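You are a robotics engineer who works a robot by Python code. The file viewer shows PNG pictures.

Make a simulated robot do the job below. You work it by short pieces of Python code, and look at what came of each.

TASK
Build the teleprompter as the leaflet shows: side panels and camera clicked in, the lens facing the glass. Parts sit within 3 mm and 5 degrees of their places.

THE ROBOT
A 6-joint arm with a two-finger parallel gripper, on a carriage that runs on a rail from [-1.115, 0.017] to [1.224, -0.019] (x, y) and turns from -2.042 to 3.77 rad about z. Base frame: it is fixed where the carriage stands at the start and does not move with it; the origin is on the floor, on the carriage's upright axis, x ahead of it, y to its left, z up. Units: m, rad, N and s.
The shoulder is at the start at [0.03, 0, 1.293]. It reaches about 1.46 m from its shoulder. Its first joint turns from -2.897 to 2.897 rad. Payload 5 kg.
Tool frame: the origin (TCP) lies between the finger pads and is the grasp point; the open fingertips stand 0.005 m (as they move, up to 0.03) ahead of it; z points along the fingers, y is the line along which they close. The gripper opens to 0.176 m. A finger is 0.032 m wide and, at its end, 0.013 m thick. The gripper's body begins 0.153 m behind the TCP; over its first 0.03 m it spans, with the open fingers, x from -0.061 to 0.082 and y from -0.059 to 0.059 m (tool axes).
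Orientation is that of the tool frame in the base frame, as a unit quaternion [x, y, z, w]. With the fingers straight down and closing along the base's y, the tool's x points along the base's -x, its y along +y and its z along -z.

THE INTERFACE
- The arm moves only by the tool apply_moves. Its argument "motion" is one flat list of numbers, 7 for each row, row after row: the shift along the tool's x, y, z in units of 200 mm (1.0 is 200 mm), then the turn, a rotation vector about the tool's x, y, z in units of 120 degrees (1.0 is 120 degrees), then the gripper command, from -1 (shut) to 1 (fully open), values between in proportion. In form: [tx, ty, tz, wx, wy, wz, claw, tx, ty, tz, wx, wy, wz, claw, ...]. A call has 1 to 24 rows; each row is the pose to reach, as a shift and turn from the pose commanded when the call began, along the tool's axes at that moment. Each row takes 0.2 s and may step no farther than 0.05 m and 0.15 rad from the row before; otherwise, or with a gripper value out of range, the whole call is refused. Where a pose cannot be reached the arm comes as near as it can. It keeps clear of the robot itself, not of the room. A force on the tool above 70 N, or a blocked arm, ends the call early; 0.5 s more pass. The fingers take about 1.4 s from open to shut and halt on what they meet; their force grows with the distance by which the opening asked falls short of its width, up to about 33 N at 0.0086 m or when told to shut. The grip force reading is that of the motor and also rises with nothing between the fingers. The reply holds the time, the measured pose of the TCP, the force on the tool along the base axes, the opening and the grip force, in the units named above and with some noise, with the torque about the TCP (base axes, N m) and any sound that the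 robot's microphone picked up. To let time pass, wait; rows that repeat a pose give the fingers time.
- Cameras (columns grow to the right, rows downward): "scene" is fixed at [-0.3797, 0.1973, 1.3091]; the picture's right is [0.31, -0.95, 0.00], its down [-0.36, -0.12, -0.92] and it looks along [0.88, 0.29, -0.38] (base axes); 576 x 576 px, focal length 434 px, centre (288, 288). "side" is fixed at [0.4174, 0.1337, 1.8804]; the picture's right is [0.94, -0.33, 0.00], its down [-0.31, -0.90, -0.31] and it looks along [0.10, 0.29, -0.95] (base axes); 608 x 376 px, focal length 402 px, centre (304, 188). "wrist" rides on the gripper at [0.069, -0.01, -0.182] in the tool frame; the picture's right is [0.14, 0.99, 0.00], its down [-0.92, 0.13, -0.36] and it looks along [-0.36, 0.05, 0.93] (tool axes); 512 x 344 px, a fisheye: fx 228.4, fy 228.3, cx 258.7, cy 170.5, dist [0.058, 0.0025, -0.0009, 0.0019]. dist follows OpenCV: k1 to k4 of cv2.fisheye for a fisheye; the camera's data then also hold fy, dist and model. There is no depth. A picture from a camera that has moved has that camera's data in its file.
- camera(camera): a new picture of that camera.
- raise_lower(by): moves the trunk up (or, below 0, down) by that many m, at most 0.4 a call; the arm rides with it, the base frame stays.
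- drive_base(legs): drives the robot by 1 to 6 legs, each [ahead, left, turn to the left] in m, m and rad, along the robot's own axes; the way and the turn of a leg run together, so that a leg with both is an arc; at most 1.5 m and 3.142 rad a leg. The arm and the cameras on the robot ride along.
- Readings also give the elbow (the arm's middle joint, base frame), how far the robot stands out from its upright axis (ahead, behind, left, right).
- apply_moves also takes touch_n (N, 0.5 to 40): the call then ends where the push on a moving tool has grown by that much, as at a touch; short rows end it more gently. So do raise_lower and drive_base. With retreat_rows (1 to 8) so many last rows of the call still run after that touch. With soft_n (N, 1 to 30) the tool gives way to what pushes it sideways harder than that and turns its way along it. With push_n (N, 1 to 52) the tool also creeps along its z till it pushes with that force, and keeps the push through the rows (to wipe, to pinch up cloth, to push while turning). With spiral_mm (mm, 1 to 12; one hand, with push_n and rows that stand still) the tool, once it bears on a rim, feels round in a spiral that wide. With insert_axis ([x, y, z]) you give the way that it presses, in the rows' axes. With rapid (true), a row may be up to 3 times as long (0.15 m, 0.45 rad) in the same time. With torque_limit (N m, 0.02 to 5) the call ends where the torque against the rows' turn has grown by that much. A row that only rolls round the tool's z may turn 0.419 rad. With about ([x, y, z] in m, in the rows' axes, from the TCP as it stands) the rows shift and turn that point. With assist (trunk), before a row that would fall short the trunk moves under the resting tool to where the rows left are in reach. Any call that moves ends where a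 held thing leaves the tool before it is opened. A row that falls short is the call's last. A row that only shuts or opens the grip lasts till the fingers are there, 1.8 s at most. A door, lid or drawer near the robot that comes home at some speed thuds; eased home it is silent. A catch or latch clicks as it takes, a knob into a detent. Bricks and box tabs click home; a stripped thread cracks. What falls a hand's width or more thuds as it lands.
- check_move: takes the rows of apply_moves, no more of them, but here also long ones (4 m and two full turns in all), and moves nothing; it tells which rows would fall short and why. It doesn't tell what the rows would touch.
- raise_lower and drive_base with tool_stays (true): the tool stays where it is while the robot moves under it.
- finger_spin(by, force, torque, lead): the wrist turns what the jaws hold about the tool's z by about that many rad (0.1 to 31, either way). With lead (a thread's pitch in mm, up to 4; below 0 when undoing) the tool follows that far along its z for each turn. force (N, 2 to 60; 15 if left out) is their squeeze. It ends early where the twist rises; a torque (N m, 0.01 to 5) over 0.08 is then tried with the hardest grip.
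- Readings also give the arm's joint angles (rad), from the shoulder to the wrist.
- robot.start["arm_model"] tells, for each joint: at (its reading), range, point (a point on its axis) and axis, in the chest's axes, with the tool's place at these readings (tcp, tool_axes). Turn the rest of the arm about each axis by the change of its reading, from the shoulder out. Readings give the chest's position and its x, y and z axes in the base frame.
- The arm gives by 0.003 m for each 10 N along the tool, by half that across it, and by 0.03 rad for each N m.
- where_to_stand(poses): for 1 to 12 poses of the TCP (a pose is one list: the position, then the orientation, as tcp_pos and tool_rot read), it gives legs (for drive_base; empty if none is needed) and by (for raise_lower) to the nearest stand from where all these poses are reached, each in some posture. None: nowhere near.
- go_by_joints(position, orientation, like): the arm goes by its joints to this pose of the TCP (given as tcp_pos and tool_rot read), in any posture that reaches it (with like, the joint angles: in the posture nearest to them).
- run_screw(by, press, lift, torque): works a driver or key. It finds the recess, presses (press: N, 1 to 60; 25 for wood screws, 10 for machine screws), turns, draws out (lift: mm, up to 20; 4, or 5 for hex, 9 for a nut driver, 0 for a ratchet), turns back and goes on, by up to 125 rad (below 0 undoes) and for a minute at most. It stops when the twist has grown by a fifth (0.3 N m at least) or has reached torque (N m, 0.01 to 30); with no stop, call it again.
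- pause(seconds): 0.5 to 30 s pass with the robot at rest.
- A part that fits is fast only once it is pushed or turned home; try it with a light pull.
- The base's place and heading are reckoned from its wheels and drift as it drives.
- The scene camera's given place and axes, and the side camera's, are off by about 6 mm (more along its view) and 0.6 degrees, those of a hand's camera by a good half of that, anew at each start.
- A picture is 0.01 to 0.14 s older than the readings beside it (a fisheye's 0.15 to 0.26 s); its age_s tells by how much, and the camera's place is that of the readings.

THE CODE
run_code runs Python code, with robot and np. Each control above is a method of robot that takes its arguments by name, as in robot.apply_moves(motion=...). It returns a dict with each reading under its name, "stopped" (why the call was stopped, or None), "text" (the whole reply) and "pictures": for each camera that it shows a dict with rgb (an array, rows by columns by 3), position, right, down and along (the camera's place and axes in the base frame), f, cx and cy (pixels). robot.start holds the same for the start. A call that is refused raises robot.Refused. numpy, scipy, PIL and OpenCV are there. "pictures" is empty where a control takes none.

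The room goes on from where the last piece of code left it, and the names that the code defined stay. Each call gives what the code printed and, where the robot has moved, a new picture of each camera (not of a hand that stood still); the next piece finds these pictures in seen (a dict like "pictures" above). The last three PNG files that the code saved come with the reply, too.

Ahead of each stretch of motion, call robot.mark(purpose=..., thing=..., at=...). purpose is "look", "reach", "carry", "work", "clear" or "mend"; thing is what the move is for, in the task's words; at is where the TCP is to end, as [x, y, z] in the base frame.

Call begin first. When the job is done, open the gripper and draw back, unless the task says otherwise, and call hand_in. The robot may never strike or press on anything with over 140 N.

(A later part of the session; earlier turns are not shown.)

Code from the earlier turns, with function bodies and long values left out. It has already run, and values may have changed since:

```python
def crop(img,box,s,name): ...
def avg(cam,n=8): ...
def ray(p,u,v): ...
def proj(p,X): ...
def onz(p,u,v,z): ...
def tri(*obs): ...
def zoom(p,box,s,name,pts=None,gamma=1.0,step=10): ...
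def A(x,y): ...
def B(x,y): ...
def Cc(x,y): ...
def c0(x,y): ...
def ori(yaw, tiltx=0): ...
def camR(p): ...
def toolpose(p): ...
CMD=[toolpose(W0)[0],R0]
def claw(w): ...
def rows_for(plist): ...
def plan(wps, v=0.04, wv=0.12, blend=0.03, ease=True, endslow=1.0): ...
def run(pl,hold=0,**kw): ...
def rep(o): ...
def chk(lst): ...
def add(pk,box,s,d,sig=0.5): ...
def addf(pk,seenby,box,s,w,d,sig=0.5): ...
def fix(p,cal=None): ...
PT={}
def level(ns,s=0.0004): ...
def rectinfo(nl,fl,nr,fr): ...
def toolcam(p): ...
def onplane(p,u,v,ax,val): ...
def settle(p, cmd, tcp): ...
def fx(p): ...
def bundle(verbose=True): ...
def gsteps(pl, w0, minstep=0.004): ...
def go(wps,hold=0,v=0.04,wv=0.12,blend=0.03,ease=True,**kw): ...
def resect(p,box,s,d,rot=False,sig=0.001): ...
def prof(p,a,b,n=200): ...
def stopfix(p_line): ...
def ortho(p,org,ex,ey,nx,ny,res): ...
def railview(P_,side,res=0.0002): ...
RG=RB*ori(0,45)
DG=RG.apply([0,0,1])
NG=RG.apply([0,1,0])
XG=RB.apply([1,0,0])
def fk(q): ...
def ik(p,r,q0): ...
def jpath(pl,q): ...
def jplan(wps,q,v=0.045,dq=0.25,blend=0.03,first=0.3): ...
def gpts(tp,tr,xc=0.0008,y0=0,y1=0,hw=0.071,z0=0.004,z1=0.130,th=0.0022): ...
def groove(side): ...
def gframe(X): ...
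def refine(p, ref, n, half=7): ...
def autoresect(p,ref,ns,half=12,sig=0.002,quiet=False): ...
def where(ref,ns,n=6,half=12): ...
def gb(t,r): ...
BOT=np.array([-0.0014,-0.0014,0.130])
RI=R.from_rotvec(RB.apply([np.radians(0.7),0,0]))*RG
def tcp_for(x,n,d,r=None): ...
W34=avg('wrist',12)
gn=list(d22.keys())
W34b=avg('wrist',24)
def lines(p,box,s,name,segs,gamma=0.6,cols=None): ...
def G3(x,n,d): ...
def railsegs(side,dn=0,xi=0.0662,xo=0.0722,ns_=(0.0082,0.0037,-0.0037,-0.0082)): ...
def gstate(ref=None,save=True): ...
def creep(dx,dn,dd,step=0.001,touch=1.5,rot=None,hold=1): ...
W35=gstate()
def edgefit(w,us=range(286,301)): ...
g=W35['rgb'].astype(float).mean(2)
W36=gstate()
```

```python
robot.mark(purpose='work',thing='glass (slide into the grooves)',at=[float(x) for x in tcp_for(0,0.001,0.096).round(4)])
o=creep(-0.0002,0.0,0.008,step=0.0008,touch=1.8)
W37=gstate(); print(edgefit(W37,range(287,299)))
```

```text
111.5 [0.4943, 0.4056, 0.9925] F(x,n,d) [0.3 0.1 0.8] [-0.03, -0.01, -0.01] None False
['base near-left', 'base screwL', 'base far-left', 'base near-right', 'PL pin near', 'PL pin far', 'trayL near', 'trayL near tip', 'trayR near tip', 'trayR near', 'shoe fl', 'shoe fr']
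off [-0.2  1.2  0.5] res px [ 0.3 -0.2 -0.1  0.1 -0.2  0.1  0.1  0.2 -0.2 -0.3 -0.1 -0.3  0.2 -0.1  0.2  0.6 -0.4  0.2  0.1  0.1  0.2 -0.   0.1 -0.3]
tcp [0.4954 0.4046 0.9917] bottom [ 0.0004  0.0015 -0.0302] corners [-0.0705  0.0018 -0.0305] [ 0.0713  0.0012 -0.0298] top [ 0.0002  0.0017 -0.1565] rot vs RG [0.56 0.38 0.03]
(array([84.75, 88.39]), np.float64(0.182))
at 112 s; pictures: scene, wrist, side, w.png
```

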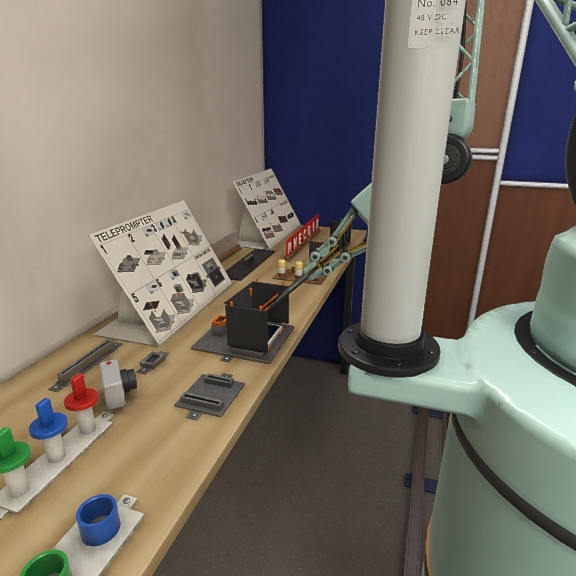

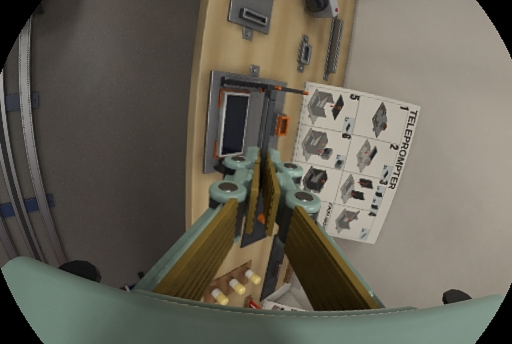

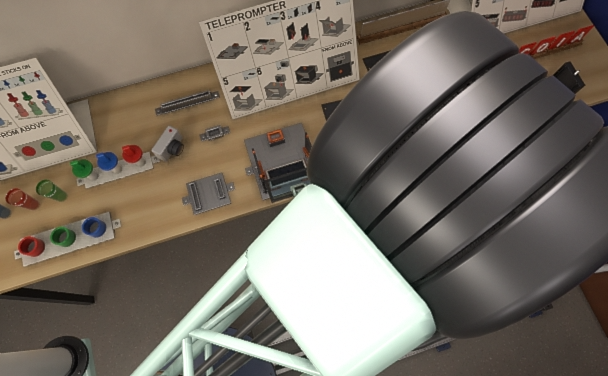

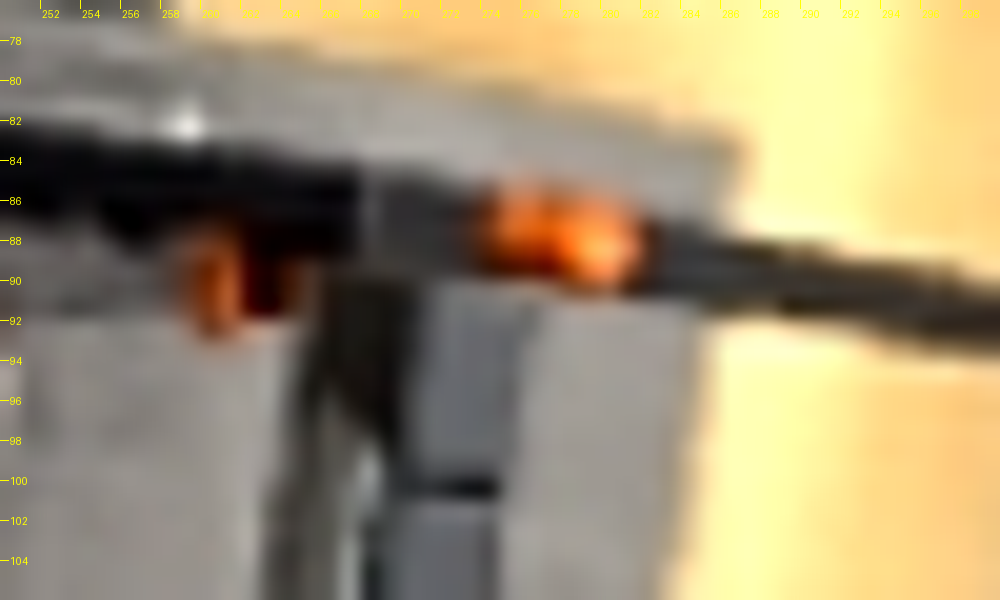

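```python
a=CMD[0].copy(); r=CMD[1]
dd=np.cumsum([0.0015,0.0025]+[0.003]*5+[0.0025,0.002,0.0015]+[0.001]*12)
print(dd[-1],len(dd))
pl=[(a+d*DG+min(1,d/0.015)*(-0.0006*XG-0.0003*NG),r,0.0) for d in dd]
o=run(pl,touch_n=2.0)
if o['stopped']: stopfix((pl[6][0],pl[-1][0],r))
print(o['text'])
W38=gstate(W37); print(edgefit(W38,range(289,301)))
```

```text
0.03700000000000001 22
STOPPED stopped in row 6: the force on the tool changed by as much as was asked; the commanded pose now lies on the row's line, as far along as the tool got
t: 113.2
tcp_pos: [0.4938, 0.4116, 0.9831]
tool_rot: [0.008, 0.922, 0.388, 0.003]
force: [1.6, 0.0, -0.7]
torque: [0.0, -0.18, -0.21]
grip_width: 0.0048
gripper_force: 29.5
joint angles: [-0.361, 0.85, 0.0, 2.443, 2.075, 0.86, -1.754]
elbow: [0.513, 0.1843, 1.6864]
joints allow a turn about the tool's z of: [4.712, -1.222]
trunk travel left (down, up): [-0.26, 0.09]
robot x, y, heading: [0.002, -0.0037, -0.004]
stands out: [1.456, 1.347, 0.441, 0.247]
chest position: [-0.0003, 0.0006, 1.2931]
chest axes: [[1.0, 0.0, -0.0001], [0.0, 1.0, 0.0001], [0.0001, -0.0001, 1.0]]
stopped in row 6: the force on the tool changed by as much as was asked; the commanded pose now lies on the row's line, as far along as the tool got
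['base near-left', 'base screwL', 'base far-left', 'base near-right', 'PL pin near', 'PL pin far', 'trayL near', 'trayL near tip', 'trayR near tip', 'trayR near', 'shoe fl', 'shoe fr']
off [ 0.7  1.2 -0.2] res px [-0.2  0.1  0.3 -0.1  0.  -0.1  0.1  0.1  0.1  0.5  0.4  0.3 -0.2 -0.  -0.1  0.8 -0.  -1.1 -0.6 -0.6 -0.2  0.1  0.3 -0.3]
tcp [0.4939 0.4117 0.9836] bottom [-0.0001  0.0008 -0.0194] corners [-0.071   0.0011 -0.0192] [ 0.0708  0.0005 -0.0197] top [-0.0013  0.001  -0.1457] rot vs RG [ 0.55  0.03 -0.3 ]
(array([84.53, 88.23]), np.float64(0.176))
at 113 s; pictures: scene, wrist, side, w.png
```

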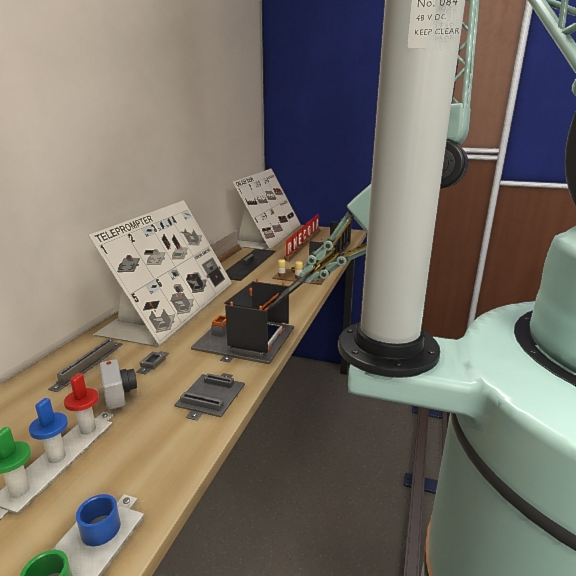

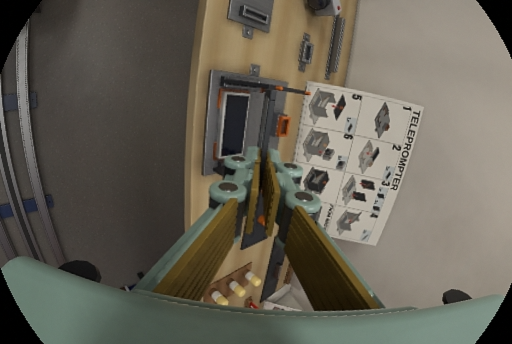

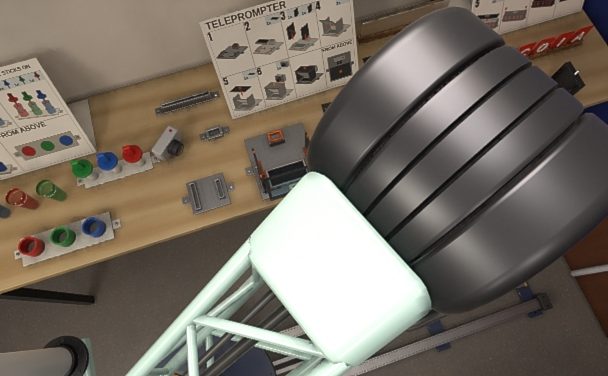

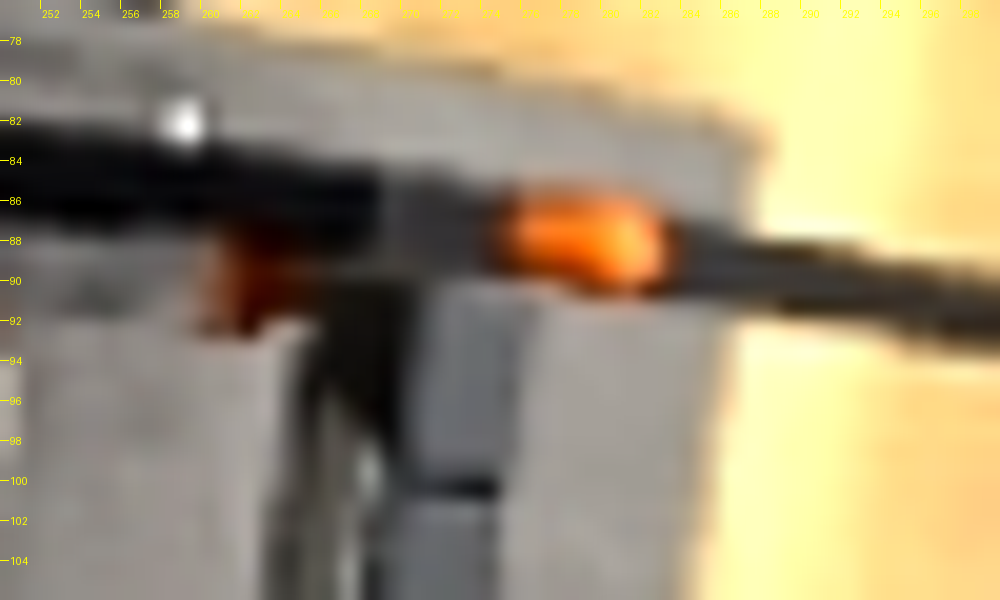

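```python
print(gframe(CMD[0]+CMD[1].apply(BOT)).round(4))
a=CMD[0].copy(); r=CMD[1]
dd=np.cumsum([0.0008,0.0012]+[0.002]*4+[0.0015,0.001])
pl=[(a+d*DG+min(1,d/0.004)*(0.0012*XG),r,0.0) for d in dd]
o=run(pl,touch_n=3.2,hold=2)
if o['stopped']: stopfix((pl[3][0],pl[-1][0],r))
print(o['text'])
W39=gstate(W38); print(edgefit(W39,range(290,302)))
print(gframe(CMD[0]+CMD[1].apply(BOT)).round(4))
```

```text
[-0.0003  0.002  -0.0198]
t: 115.3
tcp_pos: [0.4955, 0.4201, 0.9752]
tool_rot: [0.008, 0.922, 0.388, -0.001]
force: [0.5, -0.8, -0.6]
mean force: [-0.32, 0.42, -1.12]
torque: [-0.04, -0.01, -0.01]
grip_width: 0.0048
gripper_force: 30.3
joint angles: [-0.375, 0.864, 0.0, 2.426, 2.077, 0.859, -1.744]
elbow: [0.5194, 0.1927, 1.6801]
joints allow a turn about the tool's z of: [4.712, -1.222]
trunk travel left (down, up): [-0.26, 0.09]
robot x, y, heading: [0.002, -0.0037, -0.004]
stands out: [1.456, 1.347, 0.45, 0.247]
chest position: [-0.0004, 0.0006, 1.2931]
chest axes: [[1.0, 0.0, 0.0], [0.0, 1.0, 0.0001], [0.0, -0.0001, 1.0]]
['base near-left', 'base screwL', 'base far-left', 'base near-right', 'PL pin near', 'PL pin far', 'trayL near', 'trayL near tip', 'trayR near tip', 'trayR near', 'shoe fl', 'shoe fr']
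off [-0.8  0.6  1.1] res px [-0.1 -0.  -0.3  0.1  0.   0.  -0.1 -0.1 -0.2 -0.2  0.   0.1  0.1  0.1 -0.5  0.1  0.2  0.1  0.5  0.   0.1 -0.3  0.4  0. ]
tcp [0.4955 0.4202 0.9763] bottom [ 0.0005  0.0016 -0.0083] corners [-0.0704  0.0017 -0.0085] [ 0.0714  0.0016 -0.008 ] top [ 1.000e-04  1.800e-03 -1.346e-01] rot vs RG [0.55 0.15 0.11]
(array([84.27, 88.29]), np.float64(0.174))
[ 0.0009  0.002  -0.0073]
at 115 s; pictures: scene, wrist, side, w.png
```

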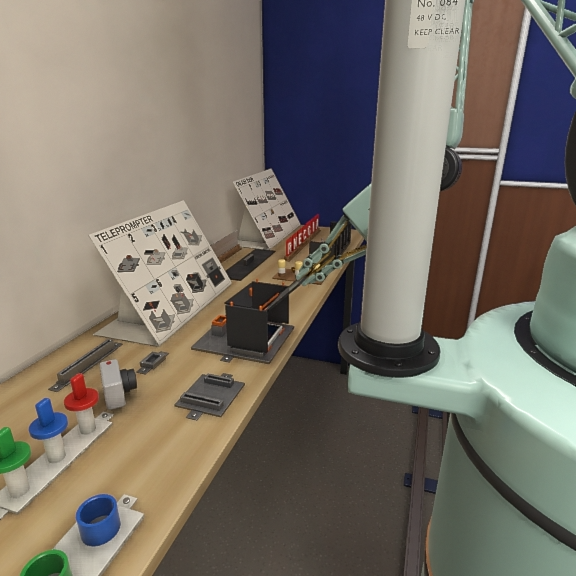

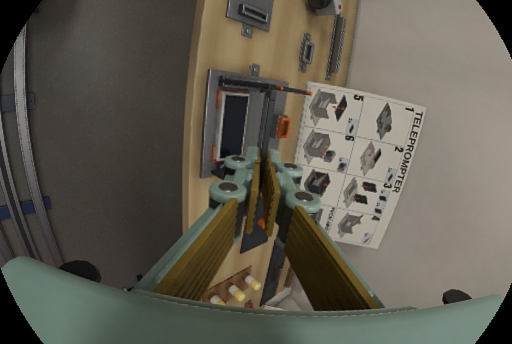

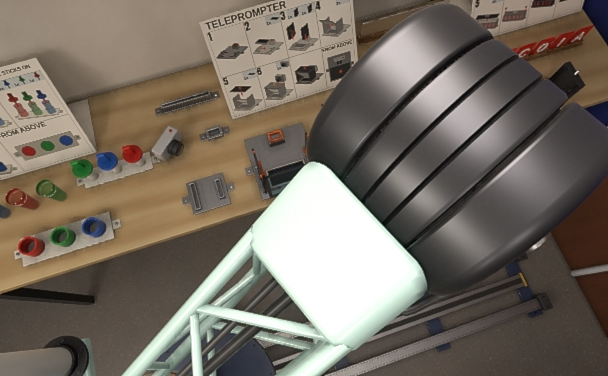

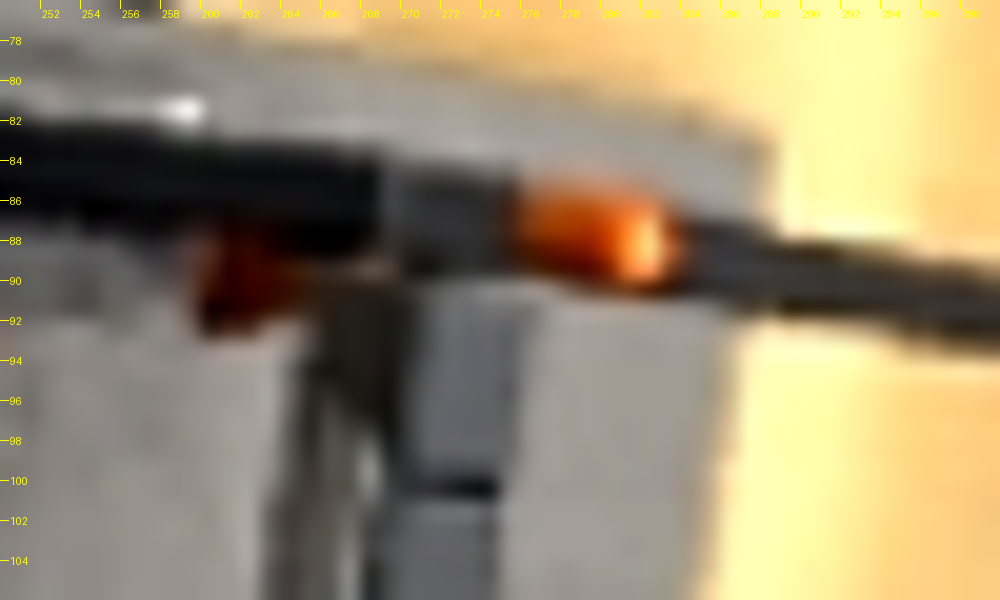

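```python
a=CMD[0].copy(); r=CMD[1]
dd=np.cumsum([0.0015,0.0015,0.0012]+[0.001]*10+[0.0012,0.0015,0.0015])
pl=[(a+d*DG+min(1,d/0.004)*(-0.0003*NG),r,0.0) for d in dd]
o=run(pl,touch_n=2.0,hold=2)
if o['stopped']: stopfix((pl[3][0],pl[-1][0],r))
print(o['text'])
W40=gstate(W39)
print(gframe(CMD[0]+CMD[1].apply(BOT)).round(4))
```

```text
STOPPED stopped in row 12: the force on the tool changed by as much as was asked; the commanded pose now lies on the row's line, as far along as the tool got
t: 118.3
tcp_pos: [0.4961, 0.4292, 0.9678]
tool_rot: [0.008, 0.922, 0.386, -0.001]
force: [0.5, -0.8, -0.5]
torque: [-0.12, 0.0, -0.04]
grip_width: 0.0048
gripper_force: 29.9
joint angles: [-0.391, 0.878, 0.0, 2.416, 2.094, 0.86, -1.747]
elbow: [0.5211, 0.2004, 1.6718]
joints allow a turn about the tool's z of: [4.712, -1.222]
trunk travel left (down, up): [-0.26, 0.09]
robot x, y, heading: [0.002, -0.0037, -0.004]
stands out: [1.456, 1.347, 0.458, 0.247]
chest position: [-0.0004, 0.0006, 1.2931]
chest axes: [[1.0, 0.0, 0.0], [0.0, 1.0, 0.0], [0.0, 0.0, 1.0]]
stopped in row 12: the force on the tool changed by as much as was asked; the commanded pose now lies on the row's line, as far along as the tool got
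['base near-left', 'base screwL', 'base far-left', 'base near-right', 'PL pin near', 'PL pin far', 'trayL near', 'trayL near tip', 'trayR near tip', 'trayR near', 'shoe fl', 'shoe fr']
off [-1.1  0.7  0.9] res px [ 0.   0.3  0.2  0.1  0.1  0.2  0.  -0.2  0.2 -0.1  0.1 -0.  -0.4 -0.2  0.2 -0.3  0.   0.6 -0.4 -0.7  0.1  0.2 -0.1  0.1]
tcp [0.4958 0.4283 0.9688] bottom [0.0008 0.0015 0.0028] corners [-0.0701  0.0016  0.0026] [0.0717 0.0015 0.0029] top [ 0.0003  0.0022 -0.1235] rot vs RG [0.35 0.13 0.05]
[0.0009 0.0017 0.0035]
at 118 s; pictures: scene, wrist, side, w.png
```

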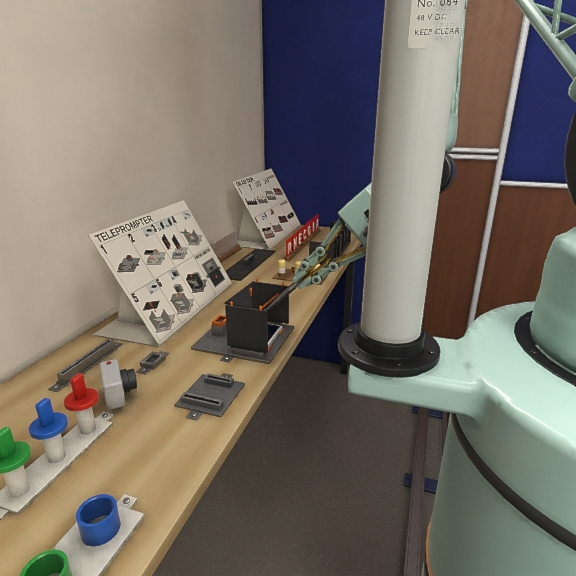

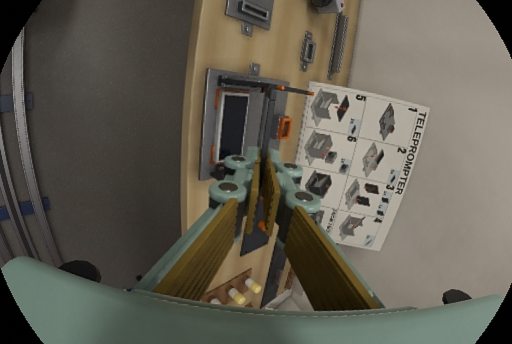

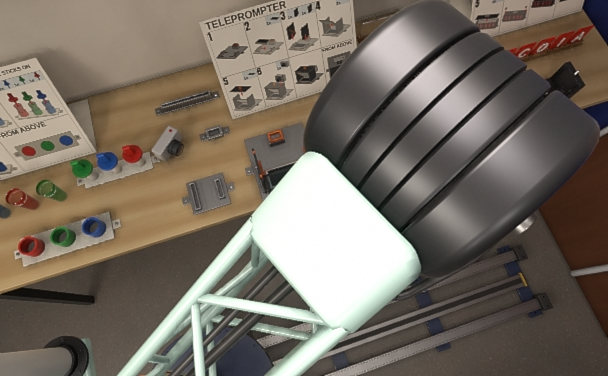

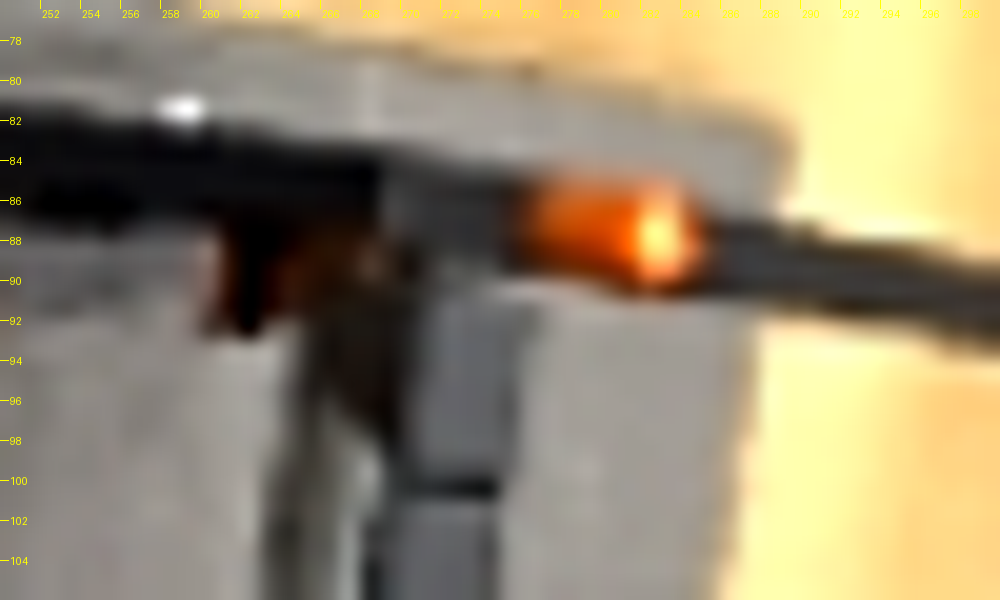

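```python
a=CMD[0].copy(); r=CMD[1]
dd=np.cumsum([0.0003,0.0006]+[0.001]*5+[0.0015]*3+[0.002]*3)
pl=[(a+d*DG+min(1,(i+1)/2)*(-0.0012*NG),r,0.0) for i,d in enumerate(dd)]
o=run(pl,touch_n=2.5,hold=2)
if o['stopped']: stopfix((pl[2][0],pl[-1][0],r))
print(o['text'])
W41=gstate(W40)
print(gframe(CMD[0]+CMD[1].apply(BOT)).round(4))
```

```text
t: 121.4
tcp_pos: [0.4965, 0.4384, 0.9544]
tool_rot: [0.008, 0.922, 0.388, -0.001]
force: [-0.3, 0.1, 0.5]
mean force: [0.35, 0.32, -0.52]
torque: [-0.02, 0.0, 0.0]
grip_width: 0.0048
gripper_force: 29.9
joint angles: [-0.408, 0.904, 0.0, 2.4, 2.117, 0.871, -1.758]
elbow: [0.5258, 0.2106, 1.6581]
joints allow a turn about the tool's z of: [4.712, -1.222]
trunk travel left (down, up): [-0.26, 0.09]
robot x, y, heading: [0.002, -0.0037, -0.004]
stands out: [1.456, 1.347, 0.468, 0.247]
chest position: [-0.0004, 0.0008, 1.2931]
chest axes: [[1.0, 0.0, 0.0], [0.0, 1.0, -0.0001], [0.0, 0.0001, 1.0]]
['base near-left', 'base screwL', 'base far-left', 'base near-right', 'PL pin near', 'PL pin far', 'trayL near', 'trayL near tip', 'trayR near tip', 'trayR near', 'shoe fl', 'shoe fr']
off [ 0.8 -0.6  1.3] res px [ 0.2 -0.1 -0.6  0.2  0.1  0.4 -0.1  0.  -0.4 -0.4  0.7  0.1  0.3  0.2  0.2  0.2 -0.3 -0.5 -0.   0.5  0.   0.2 -0.1 -0.5]
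tcp [0.4974 0.4383 0.956 ] bottom [ 0.0016 -0.0001  0.0189] corners [-0.0693  0.0001  0.0184] [ 0.0725 -0.0003  0.0194] top [ 0.0018  0.0003 -0.1074] rot vs RG [0.47 0.4  0.2 ]
[0.0009 0.0005 0.0199]
at 121 s; pictures: scene, wrist, side, w.png
```

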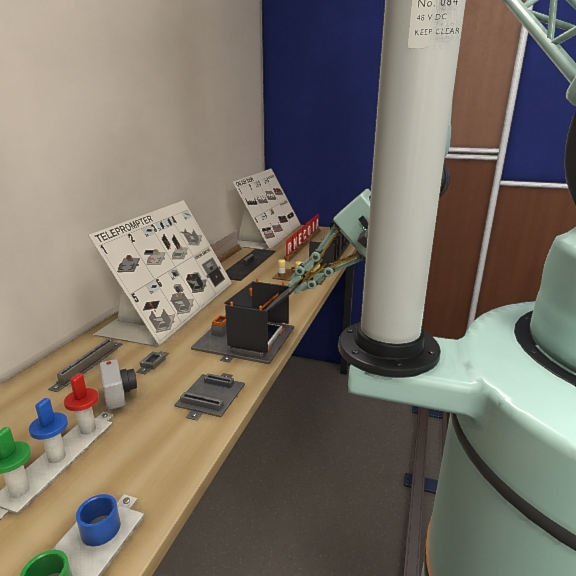

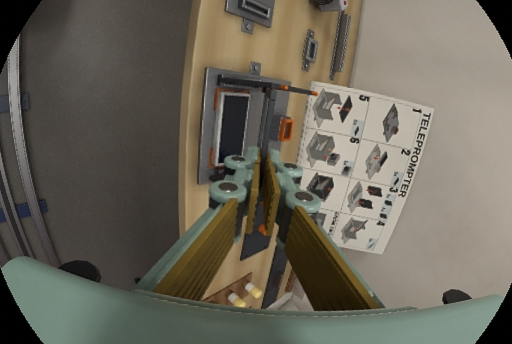

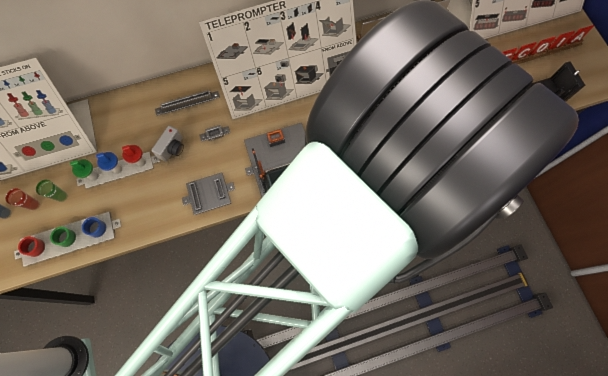

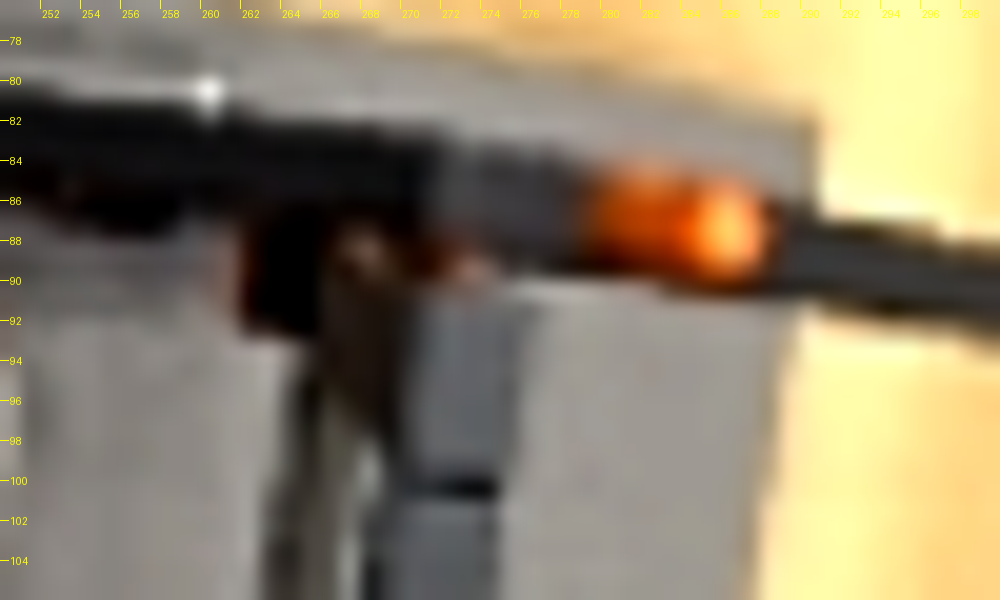

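```python
a=CMD[0].copy(); r=CMD[1]
dd=np.cumsum([0.0015,0.0025]+[0.003]*17+[0.0026,0.0022,0.0018,0.0015,0.0013])
pl=[(a+d*DG+min(1,d/0.02)*(0.0001*XG+0.0002*NG),r,0.0) for i,d in enumerate(dd)]
o=run(pl,touch_n=3.0)
if o['stopped']: stopfix((pl[8][0],pl[-1][0],r))
print(o['text'])
W42=gstate(W41)
print(gframe(CMD[0]+CMD[1].apply(BOT)).round(4))
```

```text
t: 126.7
tcp_pos: [0.4959, 0.4836, 0.9098]
tool_rot: [0.009, 0.921, 0.39, 0.003]
force: [0.1, 0.9, -0.7]
torque: [-0.07, -0.01, -0.02]
grip_width: 0.0048
gripper_force: 29.6
joint angles: [-0.489, 0.991, 0.0, 2.342, 2.218, 0.906, -1.782]
elbow: [0.5335, 0.2642, 1.6106]
joints allow a turn about the tool's z of: [4.712, -1.222]
trunk travel left (down, up): [-0.26, 0.09]
robot x, y, heading: [0.002, -0.0037, -0.004]
stands out: [1.456, 1.347, 0.514, 0.247]
chest position: [-0.0003, 0.0009, 1.2931]
chest axes: [[1.0, 0.0, -0.0001], [0.0, 1.0, -0.0002], [0.0001, 0.0002, 1.0]]
['base near-left', 'base screwL', 'base far-left', 'base near-right', 'PL pin near', 'PL pin far', 'trayL near', 'trayL near tip', 'trayR near tip', 'trayR near', 'shoe fl', 'shoe fr']
off [ 0.6 -0.3  1.1] res px [-0.3  0.2 -0.1 -0.2 -0.5 -0.2 -0.1 -0.3 -0.4  0.7  1.2  0.2 -0.3 -0.1 -0.1  0.4  0.3 -0.4  0.  -0.8  0.2 -0.4  0.3  0.5]
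tcp [0.4969 0.4827 0.9118] bottom [0.0019 0.0009 0.0815] corners [-0.069   0.0012  0.0818] [0.0728 0.0006 0.0813] top [ 0.0006  0.0004 -0.0448] rot vs RG [ 0.84  0.01 -0.32]
[0.001  0.0007 0.0843]
at 127 s; pictures: scene, wrist, side, w.png
```

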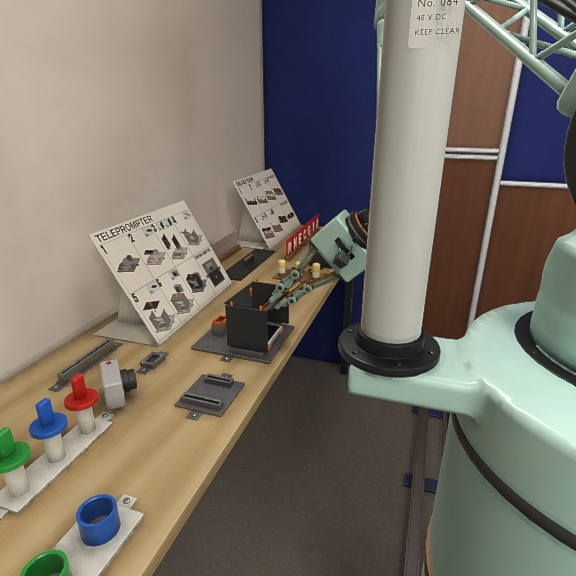

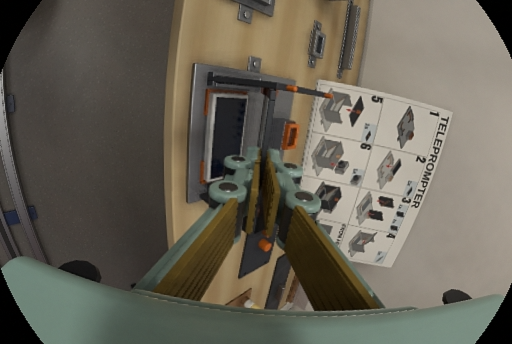

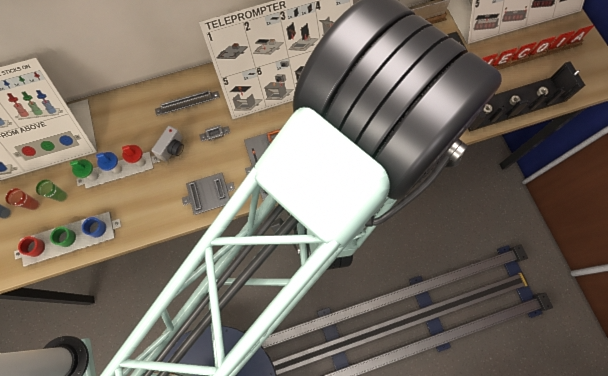

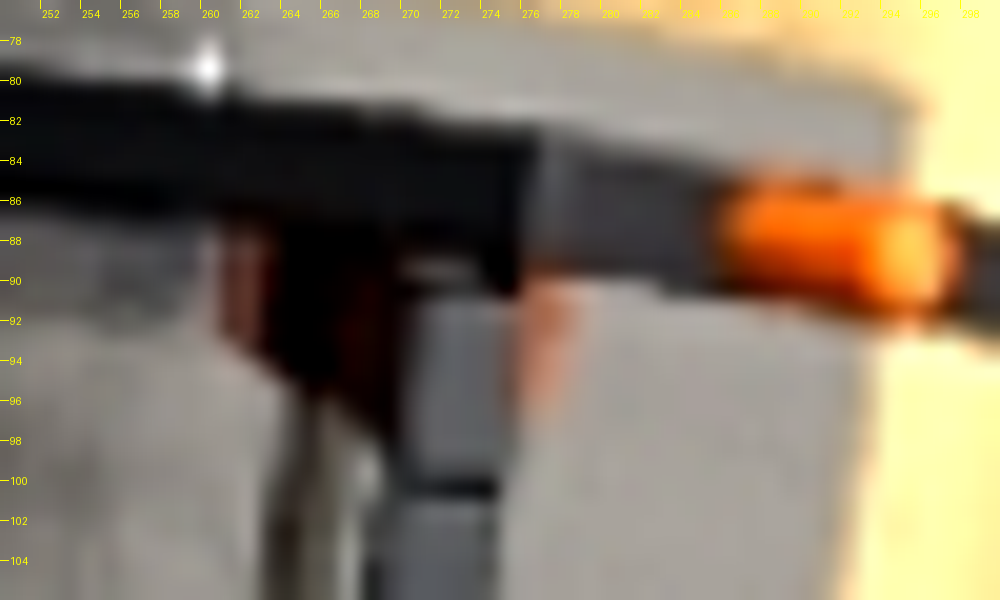

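```python
a=CMD[0].copy(); r=CMD[1]
dd=np.cumsum([0.0012]*24)
pl=[(a+d*DG,r,0.0) for i,d in enumerate(dd)]
o=run(pl,touch_n=2.5)
if o['stopped']: stopfix((pl[0][0],pl[-1][0],r))
print(o['text'])
W43=gstate(W42)
print(gframe(CMD[0]+CMD[1].apply(BOT)).round(4))
```

```text
STOPPED stopped in row 15: the force on the tool changed by as much as was asked; the commanded pose now lies on the row's line, as far along as the tool got
t: 130.1
tcp_pos: [0.4969, 0.4946, 0.899]
tool_rot: [0.008, 0.921, 0.39, 0.004]
force: [-0.3, -0.9, 0.5]
torque: [-0.02, -0.03, 0.06]
grip_width: 0.0048
gripper_force: 29.7
joint angles: [-0.504, 1.009, 0.0, 2.325, 2.234, 0.909, -1.782]
elbow: [0.5327, 0.279, 1.6031]
joints allow a turn about the tool's z of: [4.712, -1.222]
trunk travel left (down, up): [-0.26, 0.09]
robot x, y, heading: [0.002, -0.0037, -0.004]
stands out: [1.456, 1.347, 0.524, 0.247]
chest position: [-0.0004, 0.0007, 1.2931]
chest axes: [[1.0, 0.0, 0.0], [0.0, 1.0, 0.0], [0.0, 0.0, 1.0]]
stopped in row 15: the force on the tool changed by as much as was asked; the commanded pose now lies on the row's line, as far along as the tool got
['base near-left', 'base screwL', 'base far-left', 'base near-right', 'PL pin near', 'PL pin far', 'trayL near', 'trayL near tip', 'trayR near tip', 'trayR near', 'shoe fl', 'shoe fr']
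off [1.  0.  1.9] res px [ 0.   0.2  0.   0.   0.   0.1 -0.2 -0.1  0.3  0.   0.3  0.1  0.3 -0.1 -0.  -0.6 -0.3  0.8  0.  -0.2 -0.7  0.3 -0.3 -0.6]
tcp [0.4974 0.4936 0.901 ] bottom [0.0021 0.0009 0.0969] corners [-0.0688  0.0011  0.0971] [0.073  0.0008 0.0967] top [ 0.0009  0.0005 -0.0294] rot vs RG [ 0.84 -0.04 -0.19]
[0.001  0.0007 0.0986]
at 130 s; pictures: scene, wrist, side, w.png
```

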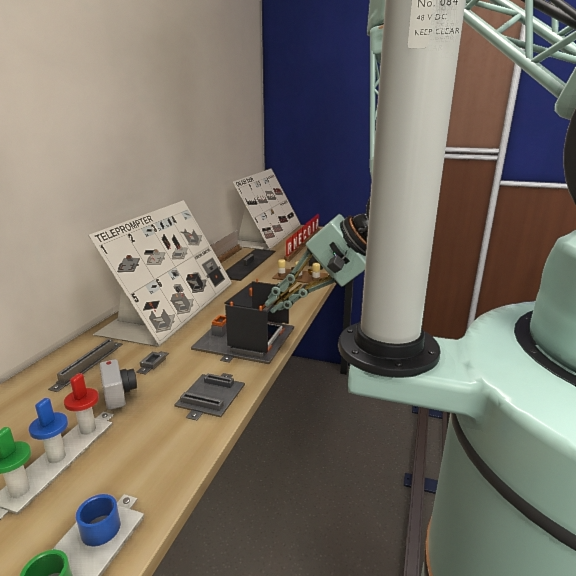

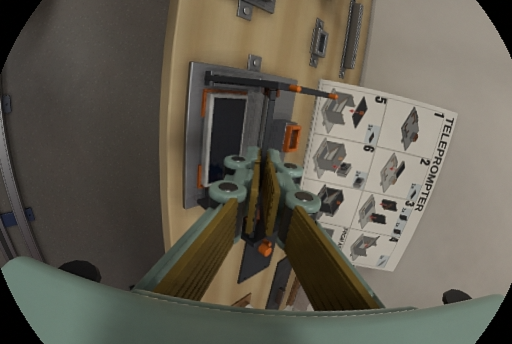

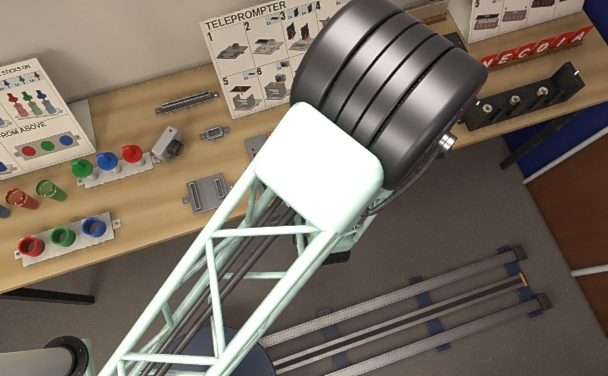

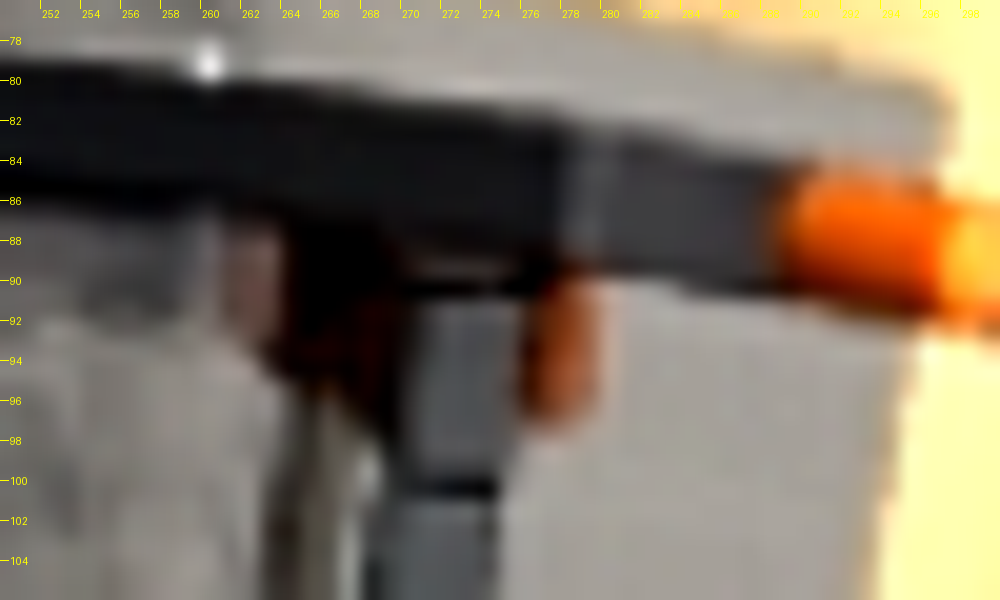

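```python
robot.mark(purpose='clear',thing='glass',at=[float(x) for x in (CMD[0]-0.05*DG).round(4)])
o=run([(CMD[0],CMD[1],0.022)]); print(o['grip_width'],o['force'],'heard' in o['text'])
q=o['joint angles'] if 'joint angles' in o else o['joint_angles']
a=CMD[0].copy()
wps=[(a-0.055*DG,RI,0.022),(a-0.055*DG+[0.03,0.0,0.05],ori(8,35),0.030),((0.66,0.56,0.99),ori(50,10),0.044),((0.749,0.6635,0.92),ori(85),0.044),((0.749,0.6635,0.862),ori(85),0.044)]
pl=jplan(wps,q,v=0.046,dq=0.30,blend=0.02)
print(len(pl))
for p_,r_,w_ in pl: print(p_.round(3),(p_+r_.apply([0,0,0.03])).round(3),round(w_,3))
print(robot.check_move(motion=rows_for(pl[:24]))['text'])
```

```text
0.0221 [0.8, 0.4, 0.6] False
18
[0.497 0.486 0.909] [0.497 0.508 0.888] 0.022
[0.497 0.467 0.928] [0.497 0.488 0.907] 0.022
[0.509 0.456 0.96 ] [0.509 0.476 0.937] 0.022
[0.525 0.458 0.984] [0.525 0.475 0.96 ] 0.03
[0.545 0.471 0.989] [0.545 0.487 0.963] 0.03
[0.566 0.487 0.989] [0.565 0.501 0.963] 0.034
[0.586 0.503 0.989] [0.585 0.515 0.962] 0.034
[0.606 0.518 0.989] [0.605 0.528 0.961] 0.038
[0.626 0.534 0.99 ] [0.625 0.542 0.961] 0.044
[0.647 0.55  0.99 ] [0.646 0.556 0.961] 0.044
[0.667 0.568 0.985] [0.667 0.573 0.955] 0.044
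[0.685 0.589 0.97 ] [0.685 0.593 0.941] 0.044
[0.703 0.61  0.956] [0.703 0.613 0.926] 0.044
[0.721 0.631 0.942] [0.721 0.633 0.912] 0.044
[0.739 0.652 0.927] [0.739 0.653 0.897] 0.044
[0.749 0.664 0.896] [0.749 0.664 0.866] 0.044
[0.749 0.664 0.871] [0.749 0.664 0.841] 0.044
[0.749 0.664 0.862] [0.749 0.664 0.832] 0.044
every row is in reach
at 131 s; pictures: scene, wrist, side
```

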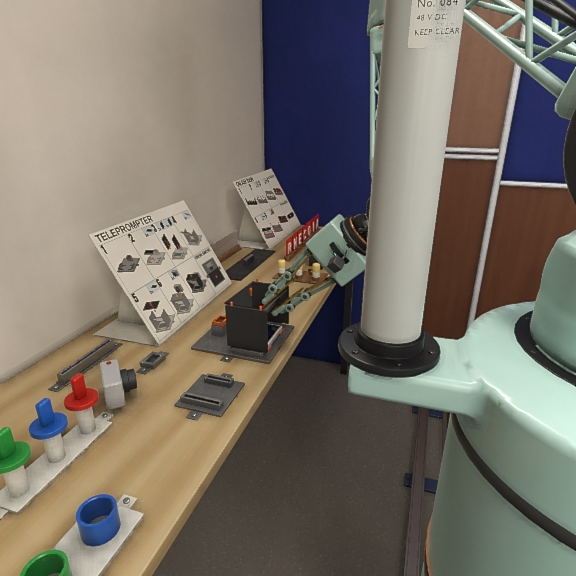

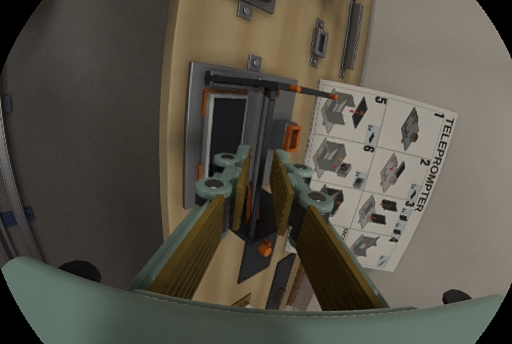

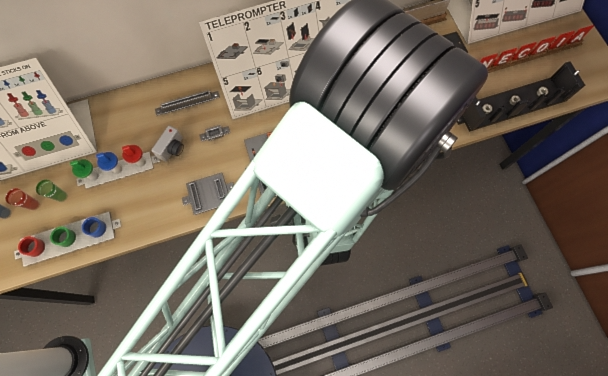

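```python
robot.mark(purpose='reach',thing='lid',at=[0.749,0.6635,0.817])
o=run(pl); rep(o)
W44=avg('wrist',12)
zoom(W44,(150,70,370,250),4.5,'w.png',gamma=0.7,step=10,pts=proj(fix(W44),np.array([PT[n] for n in ['lid knob','hole nl','hole nr','hole fl','hole fr','lid nl','lid nr','lid fl','lid fr']])))
sc=avg('scene',8); zoom(sc,(190,250,320,380),7,'sc.png',gamma=0.7,pts=proj(fix(sc),[PT[n] for n in ['PR pin far','PR pin near','PL pin far','PL pin near','PR top near','PL top near']]))
sd=avg('side',8); zoom(sd,(230,115,340,210),8,'sd.png',gamma=0.8,pts=proj(fix(sd),[PT[n] for n in ['PR pin far','PR pin near','PL pin far','PL pin near','PR top near','PL top near']]))
```

```text
t: 134.9
tcp_pos: [0.7492, 0.6624, 0.8626]
tool_rot: [-0.675, 0.738, 0.003, -0.001]
force: [-0.3, -0.1, 0.2]
torque: [0.01, 0.01, 0.0]
grip_width: 0.0437
gripper_force: 0.0
joint angles: [-0.742, 1.178, 0.0, 1.189, 0.005, 0.778, -0.745]
elbow: [0.4879, 0.4188, 1.4988]
joints allow a turn about the tool's z of: [3.665, -2.269]
trunk travel left (down, up): [-0.26, 0.09]
robot x, y, heading: [0.002, -0.0037, -0.004]
stands out: [1.456, 1.347, 0.733, 0.247]
chest position: [-0.0003, 0.0007, 1.2932]
chest axes: [[1.0, 0.0, -0.0001], [0.0, 1.0, 0.0], [0.0001, 0.0, 1.0]]
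camTCP [0.7487 0.6616 0.8627] cmd [0.749  0.6635 0.862 ] rot err deg [0.12 0.24 0.02]
at 135 s; pictures: scene, wrist, side, w.png, sc.png, sd.png
```

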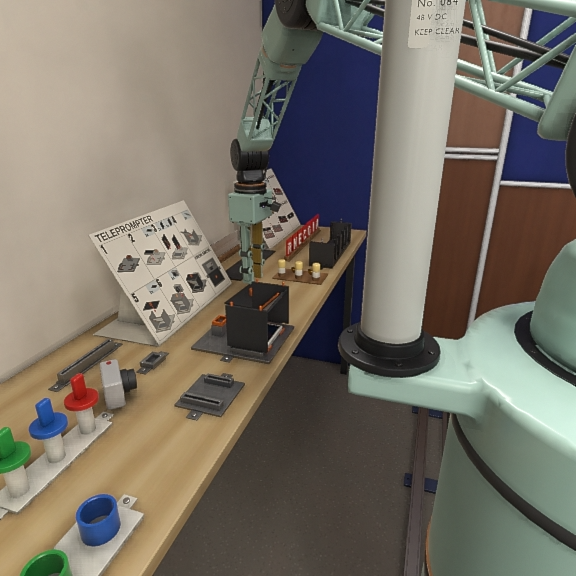

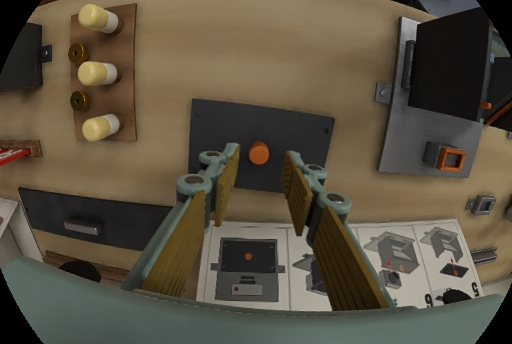

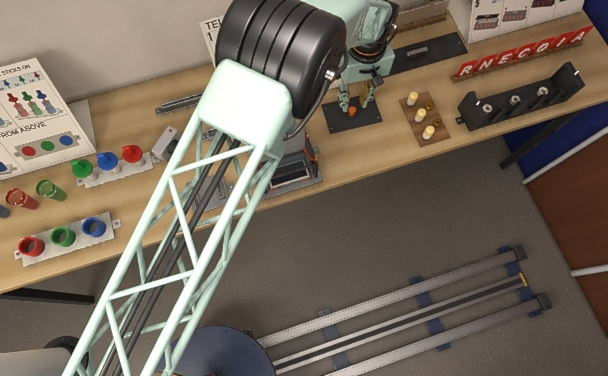

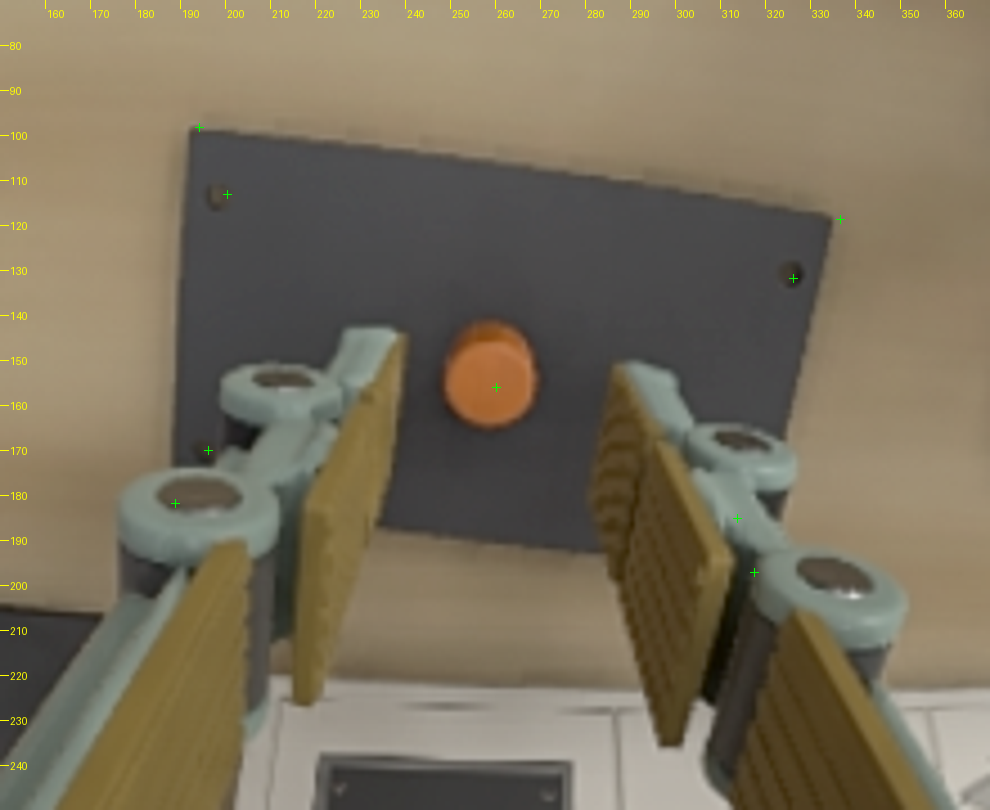

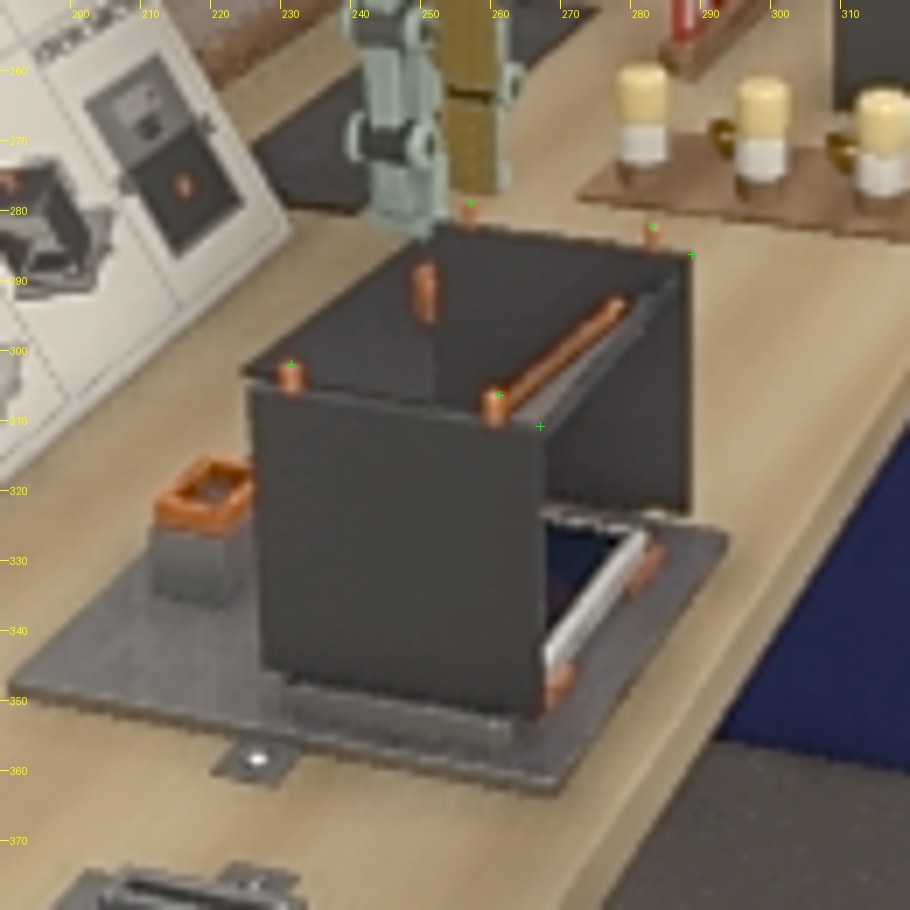

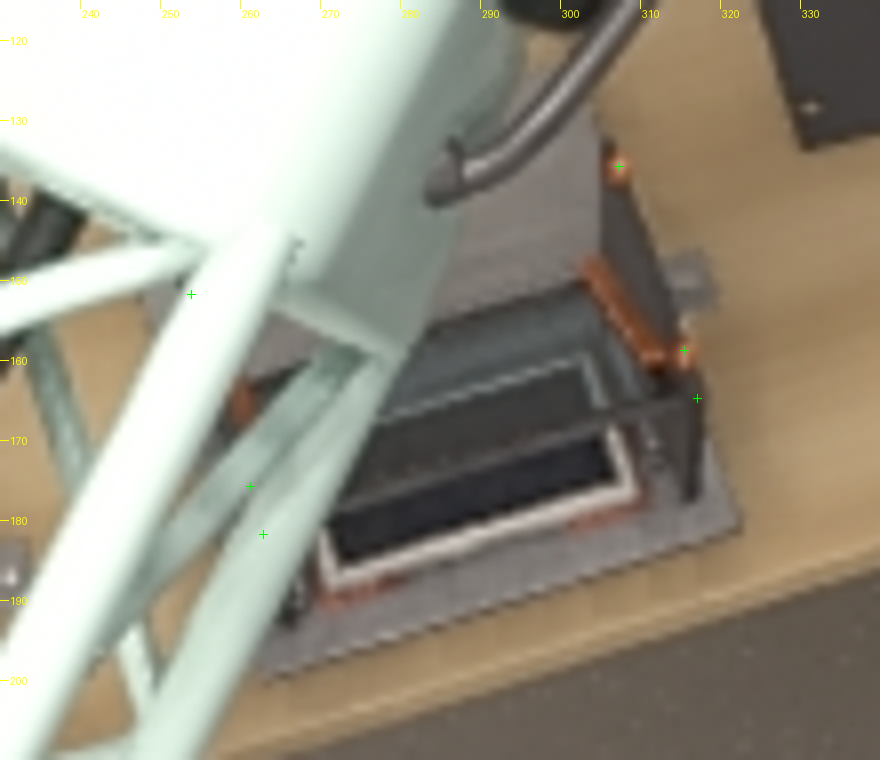

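```python
q=fix(W44); tp,tr=toolpose(W44)
def px(box,s,x,y): return (box[0]+x/s,box[1]+y/s)
b=(150,70); s=4.5
for n,(x,y),z in [('knob',(490,384),0.805),('hole nr',(217,196),0.7837),('hole nl',(791,273),0.7837),('lid nr',(191,127),0.7837),('lid nl',(833,215),0.7837)]:
    X=onz(q,*px(b,s,x,y),z); print(n,X.round(4),'rel tcp',(X-tp).round(4))
zoom(W44,(240,135,280,175),22,'a.png',gamma=0.8,step=5)
zoom(W44,(185,92,215,122),24,'b.png',gamma=0.5,step=5)
zoom(W44,(310,112,340,142),24,'c.png',gamma=0.5,step=5)
print(PT['lid knob'])
```

```text
knob [0.7506 0.6624 0.805 ] rel tcp [ 0.0019  0.0009 -0.0577]
hole nr [0.8229 0.6218 0.7837] rel tcp [ 0.0742 -0.0398 -0.079 ]
hole nl [0.6729 0.6339 0.7837] rel tcp [-0.0758 -0.0277 -0.079 ]
lid nr [0.8297 0.6041 0.7837] rel tcp [ 0.0809 -0.0575 -0.079 ]
lid nl [0.6634 0.6175 0.7837] rel tcp [-0.0853 -0.044  -0.079 ]
[0.74898257 0.66342159 0.80415544]
at 135 s; pictures: a.png, b.png, c.png
```

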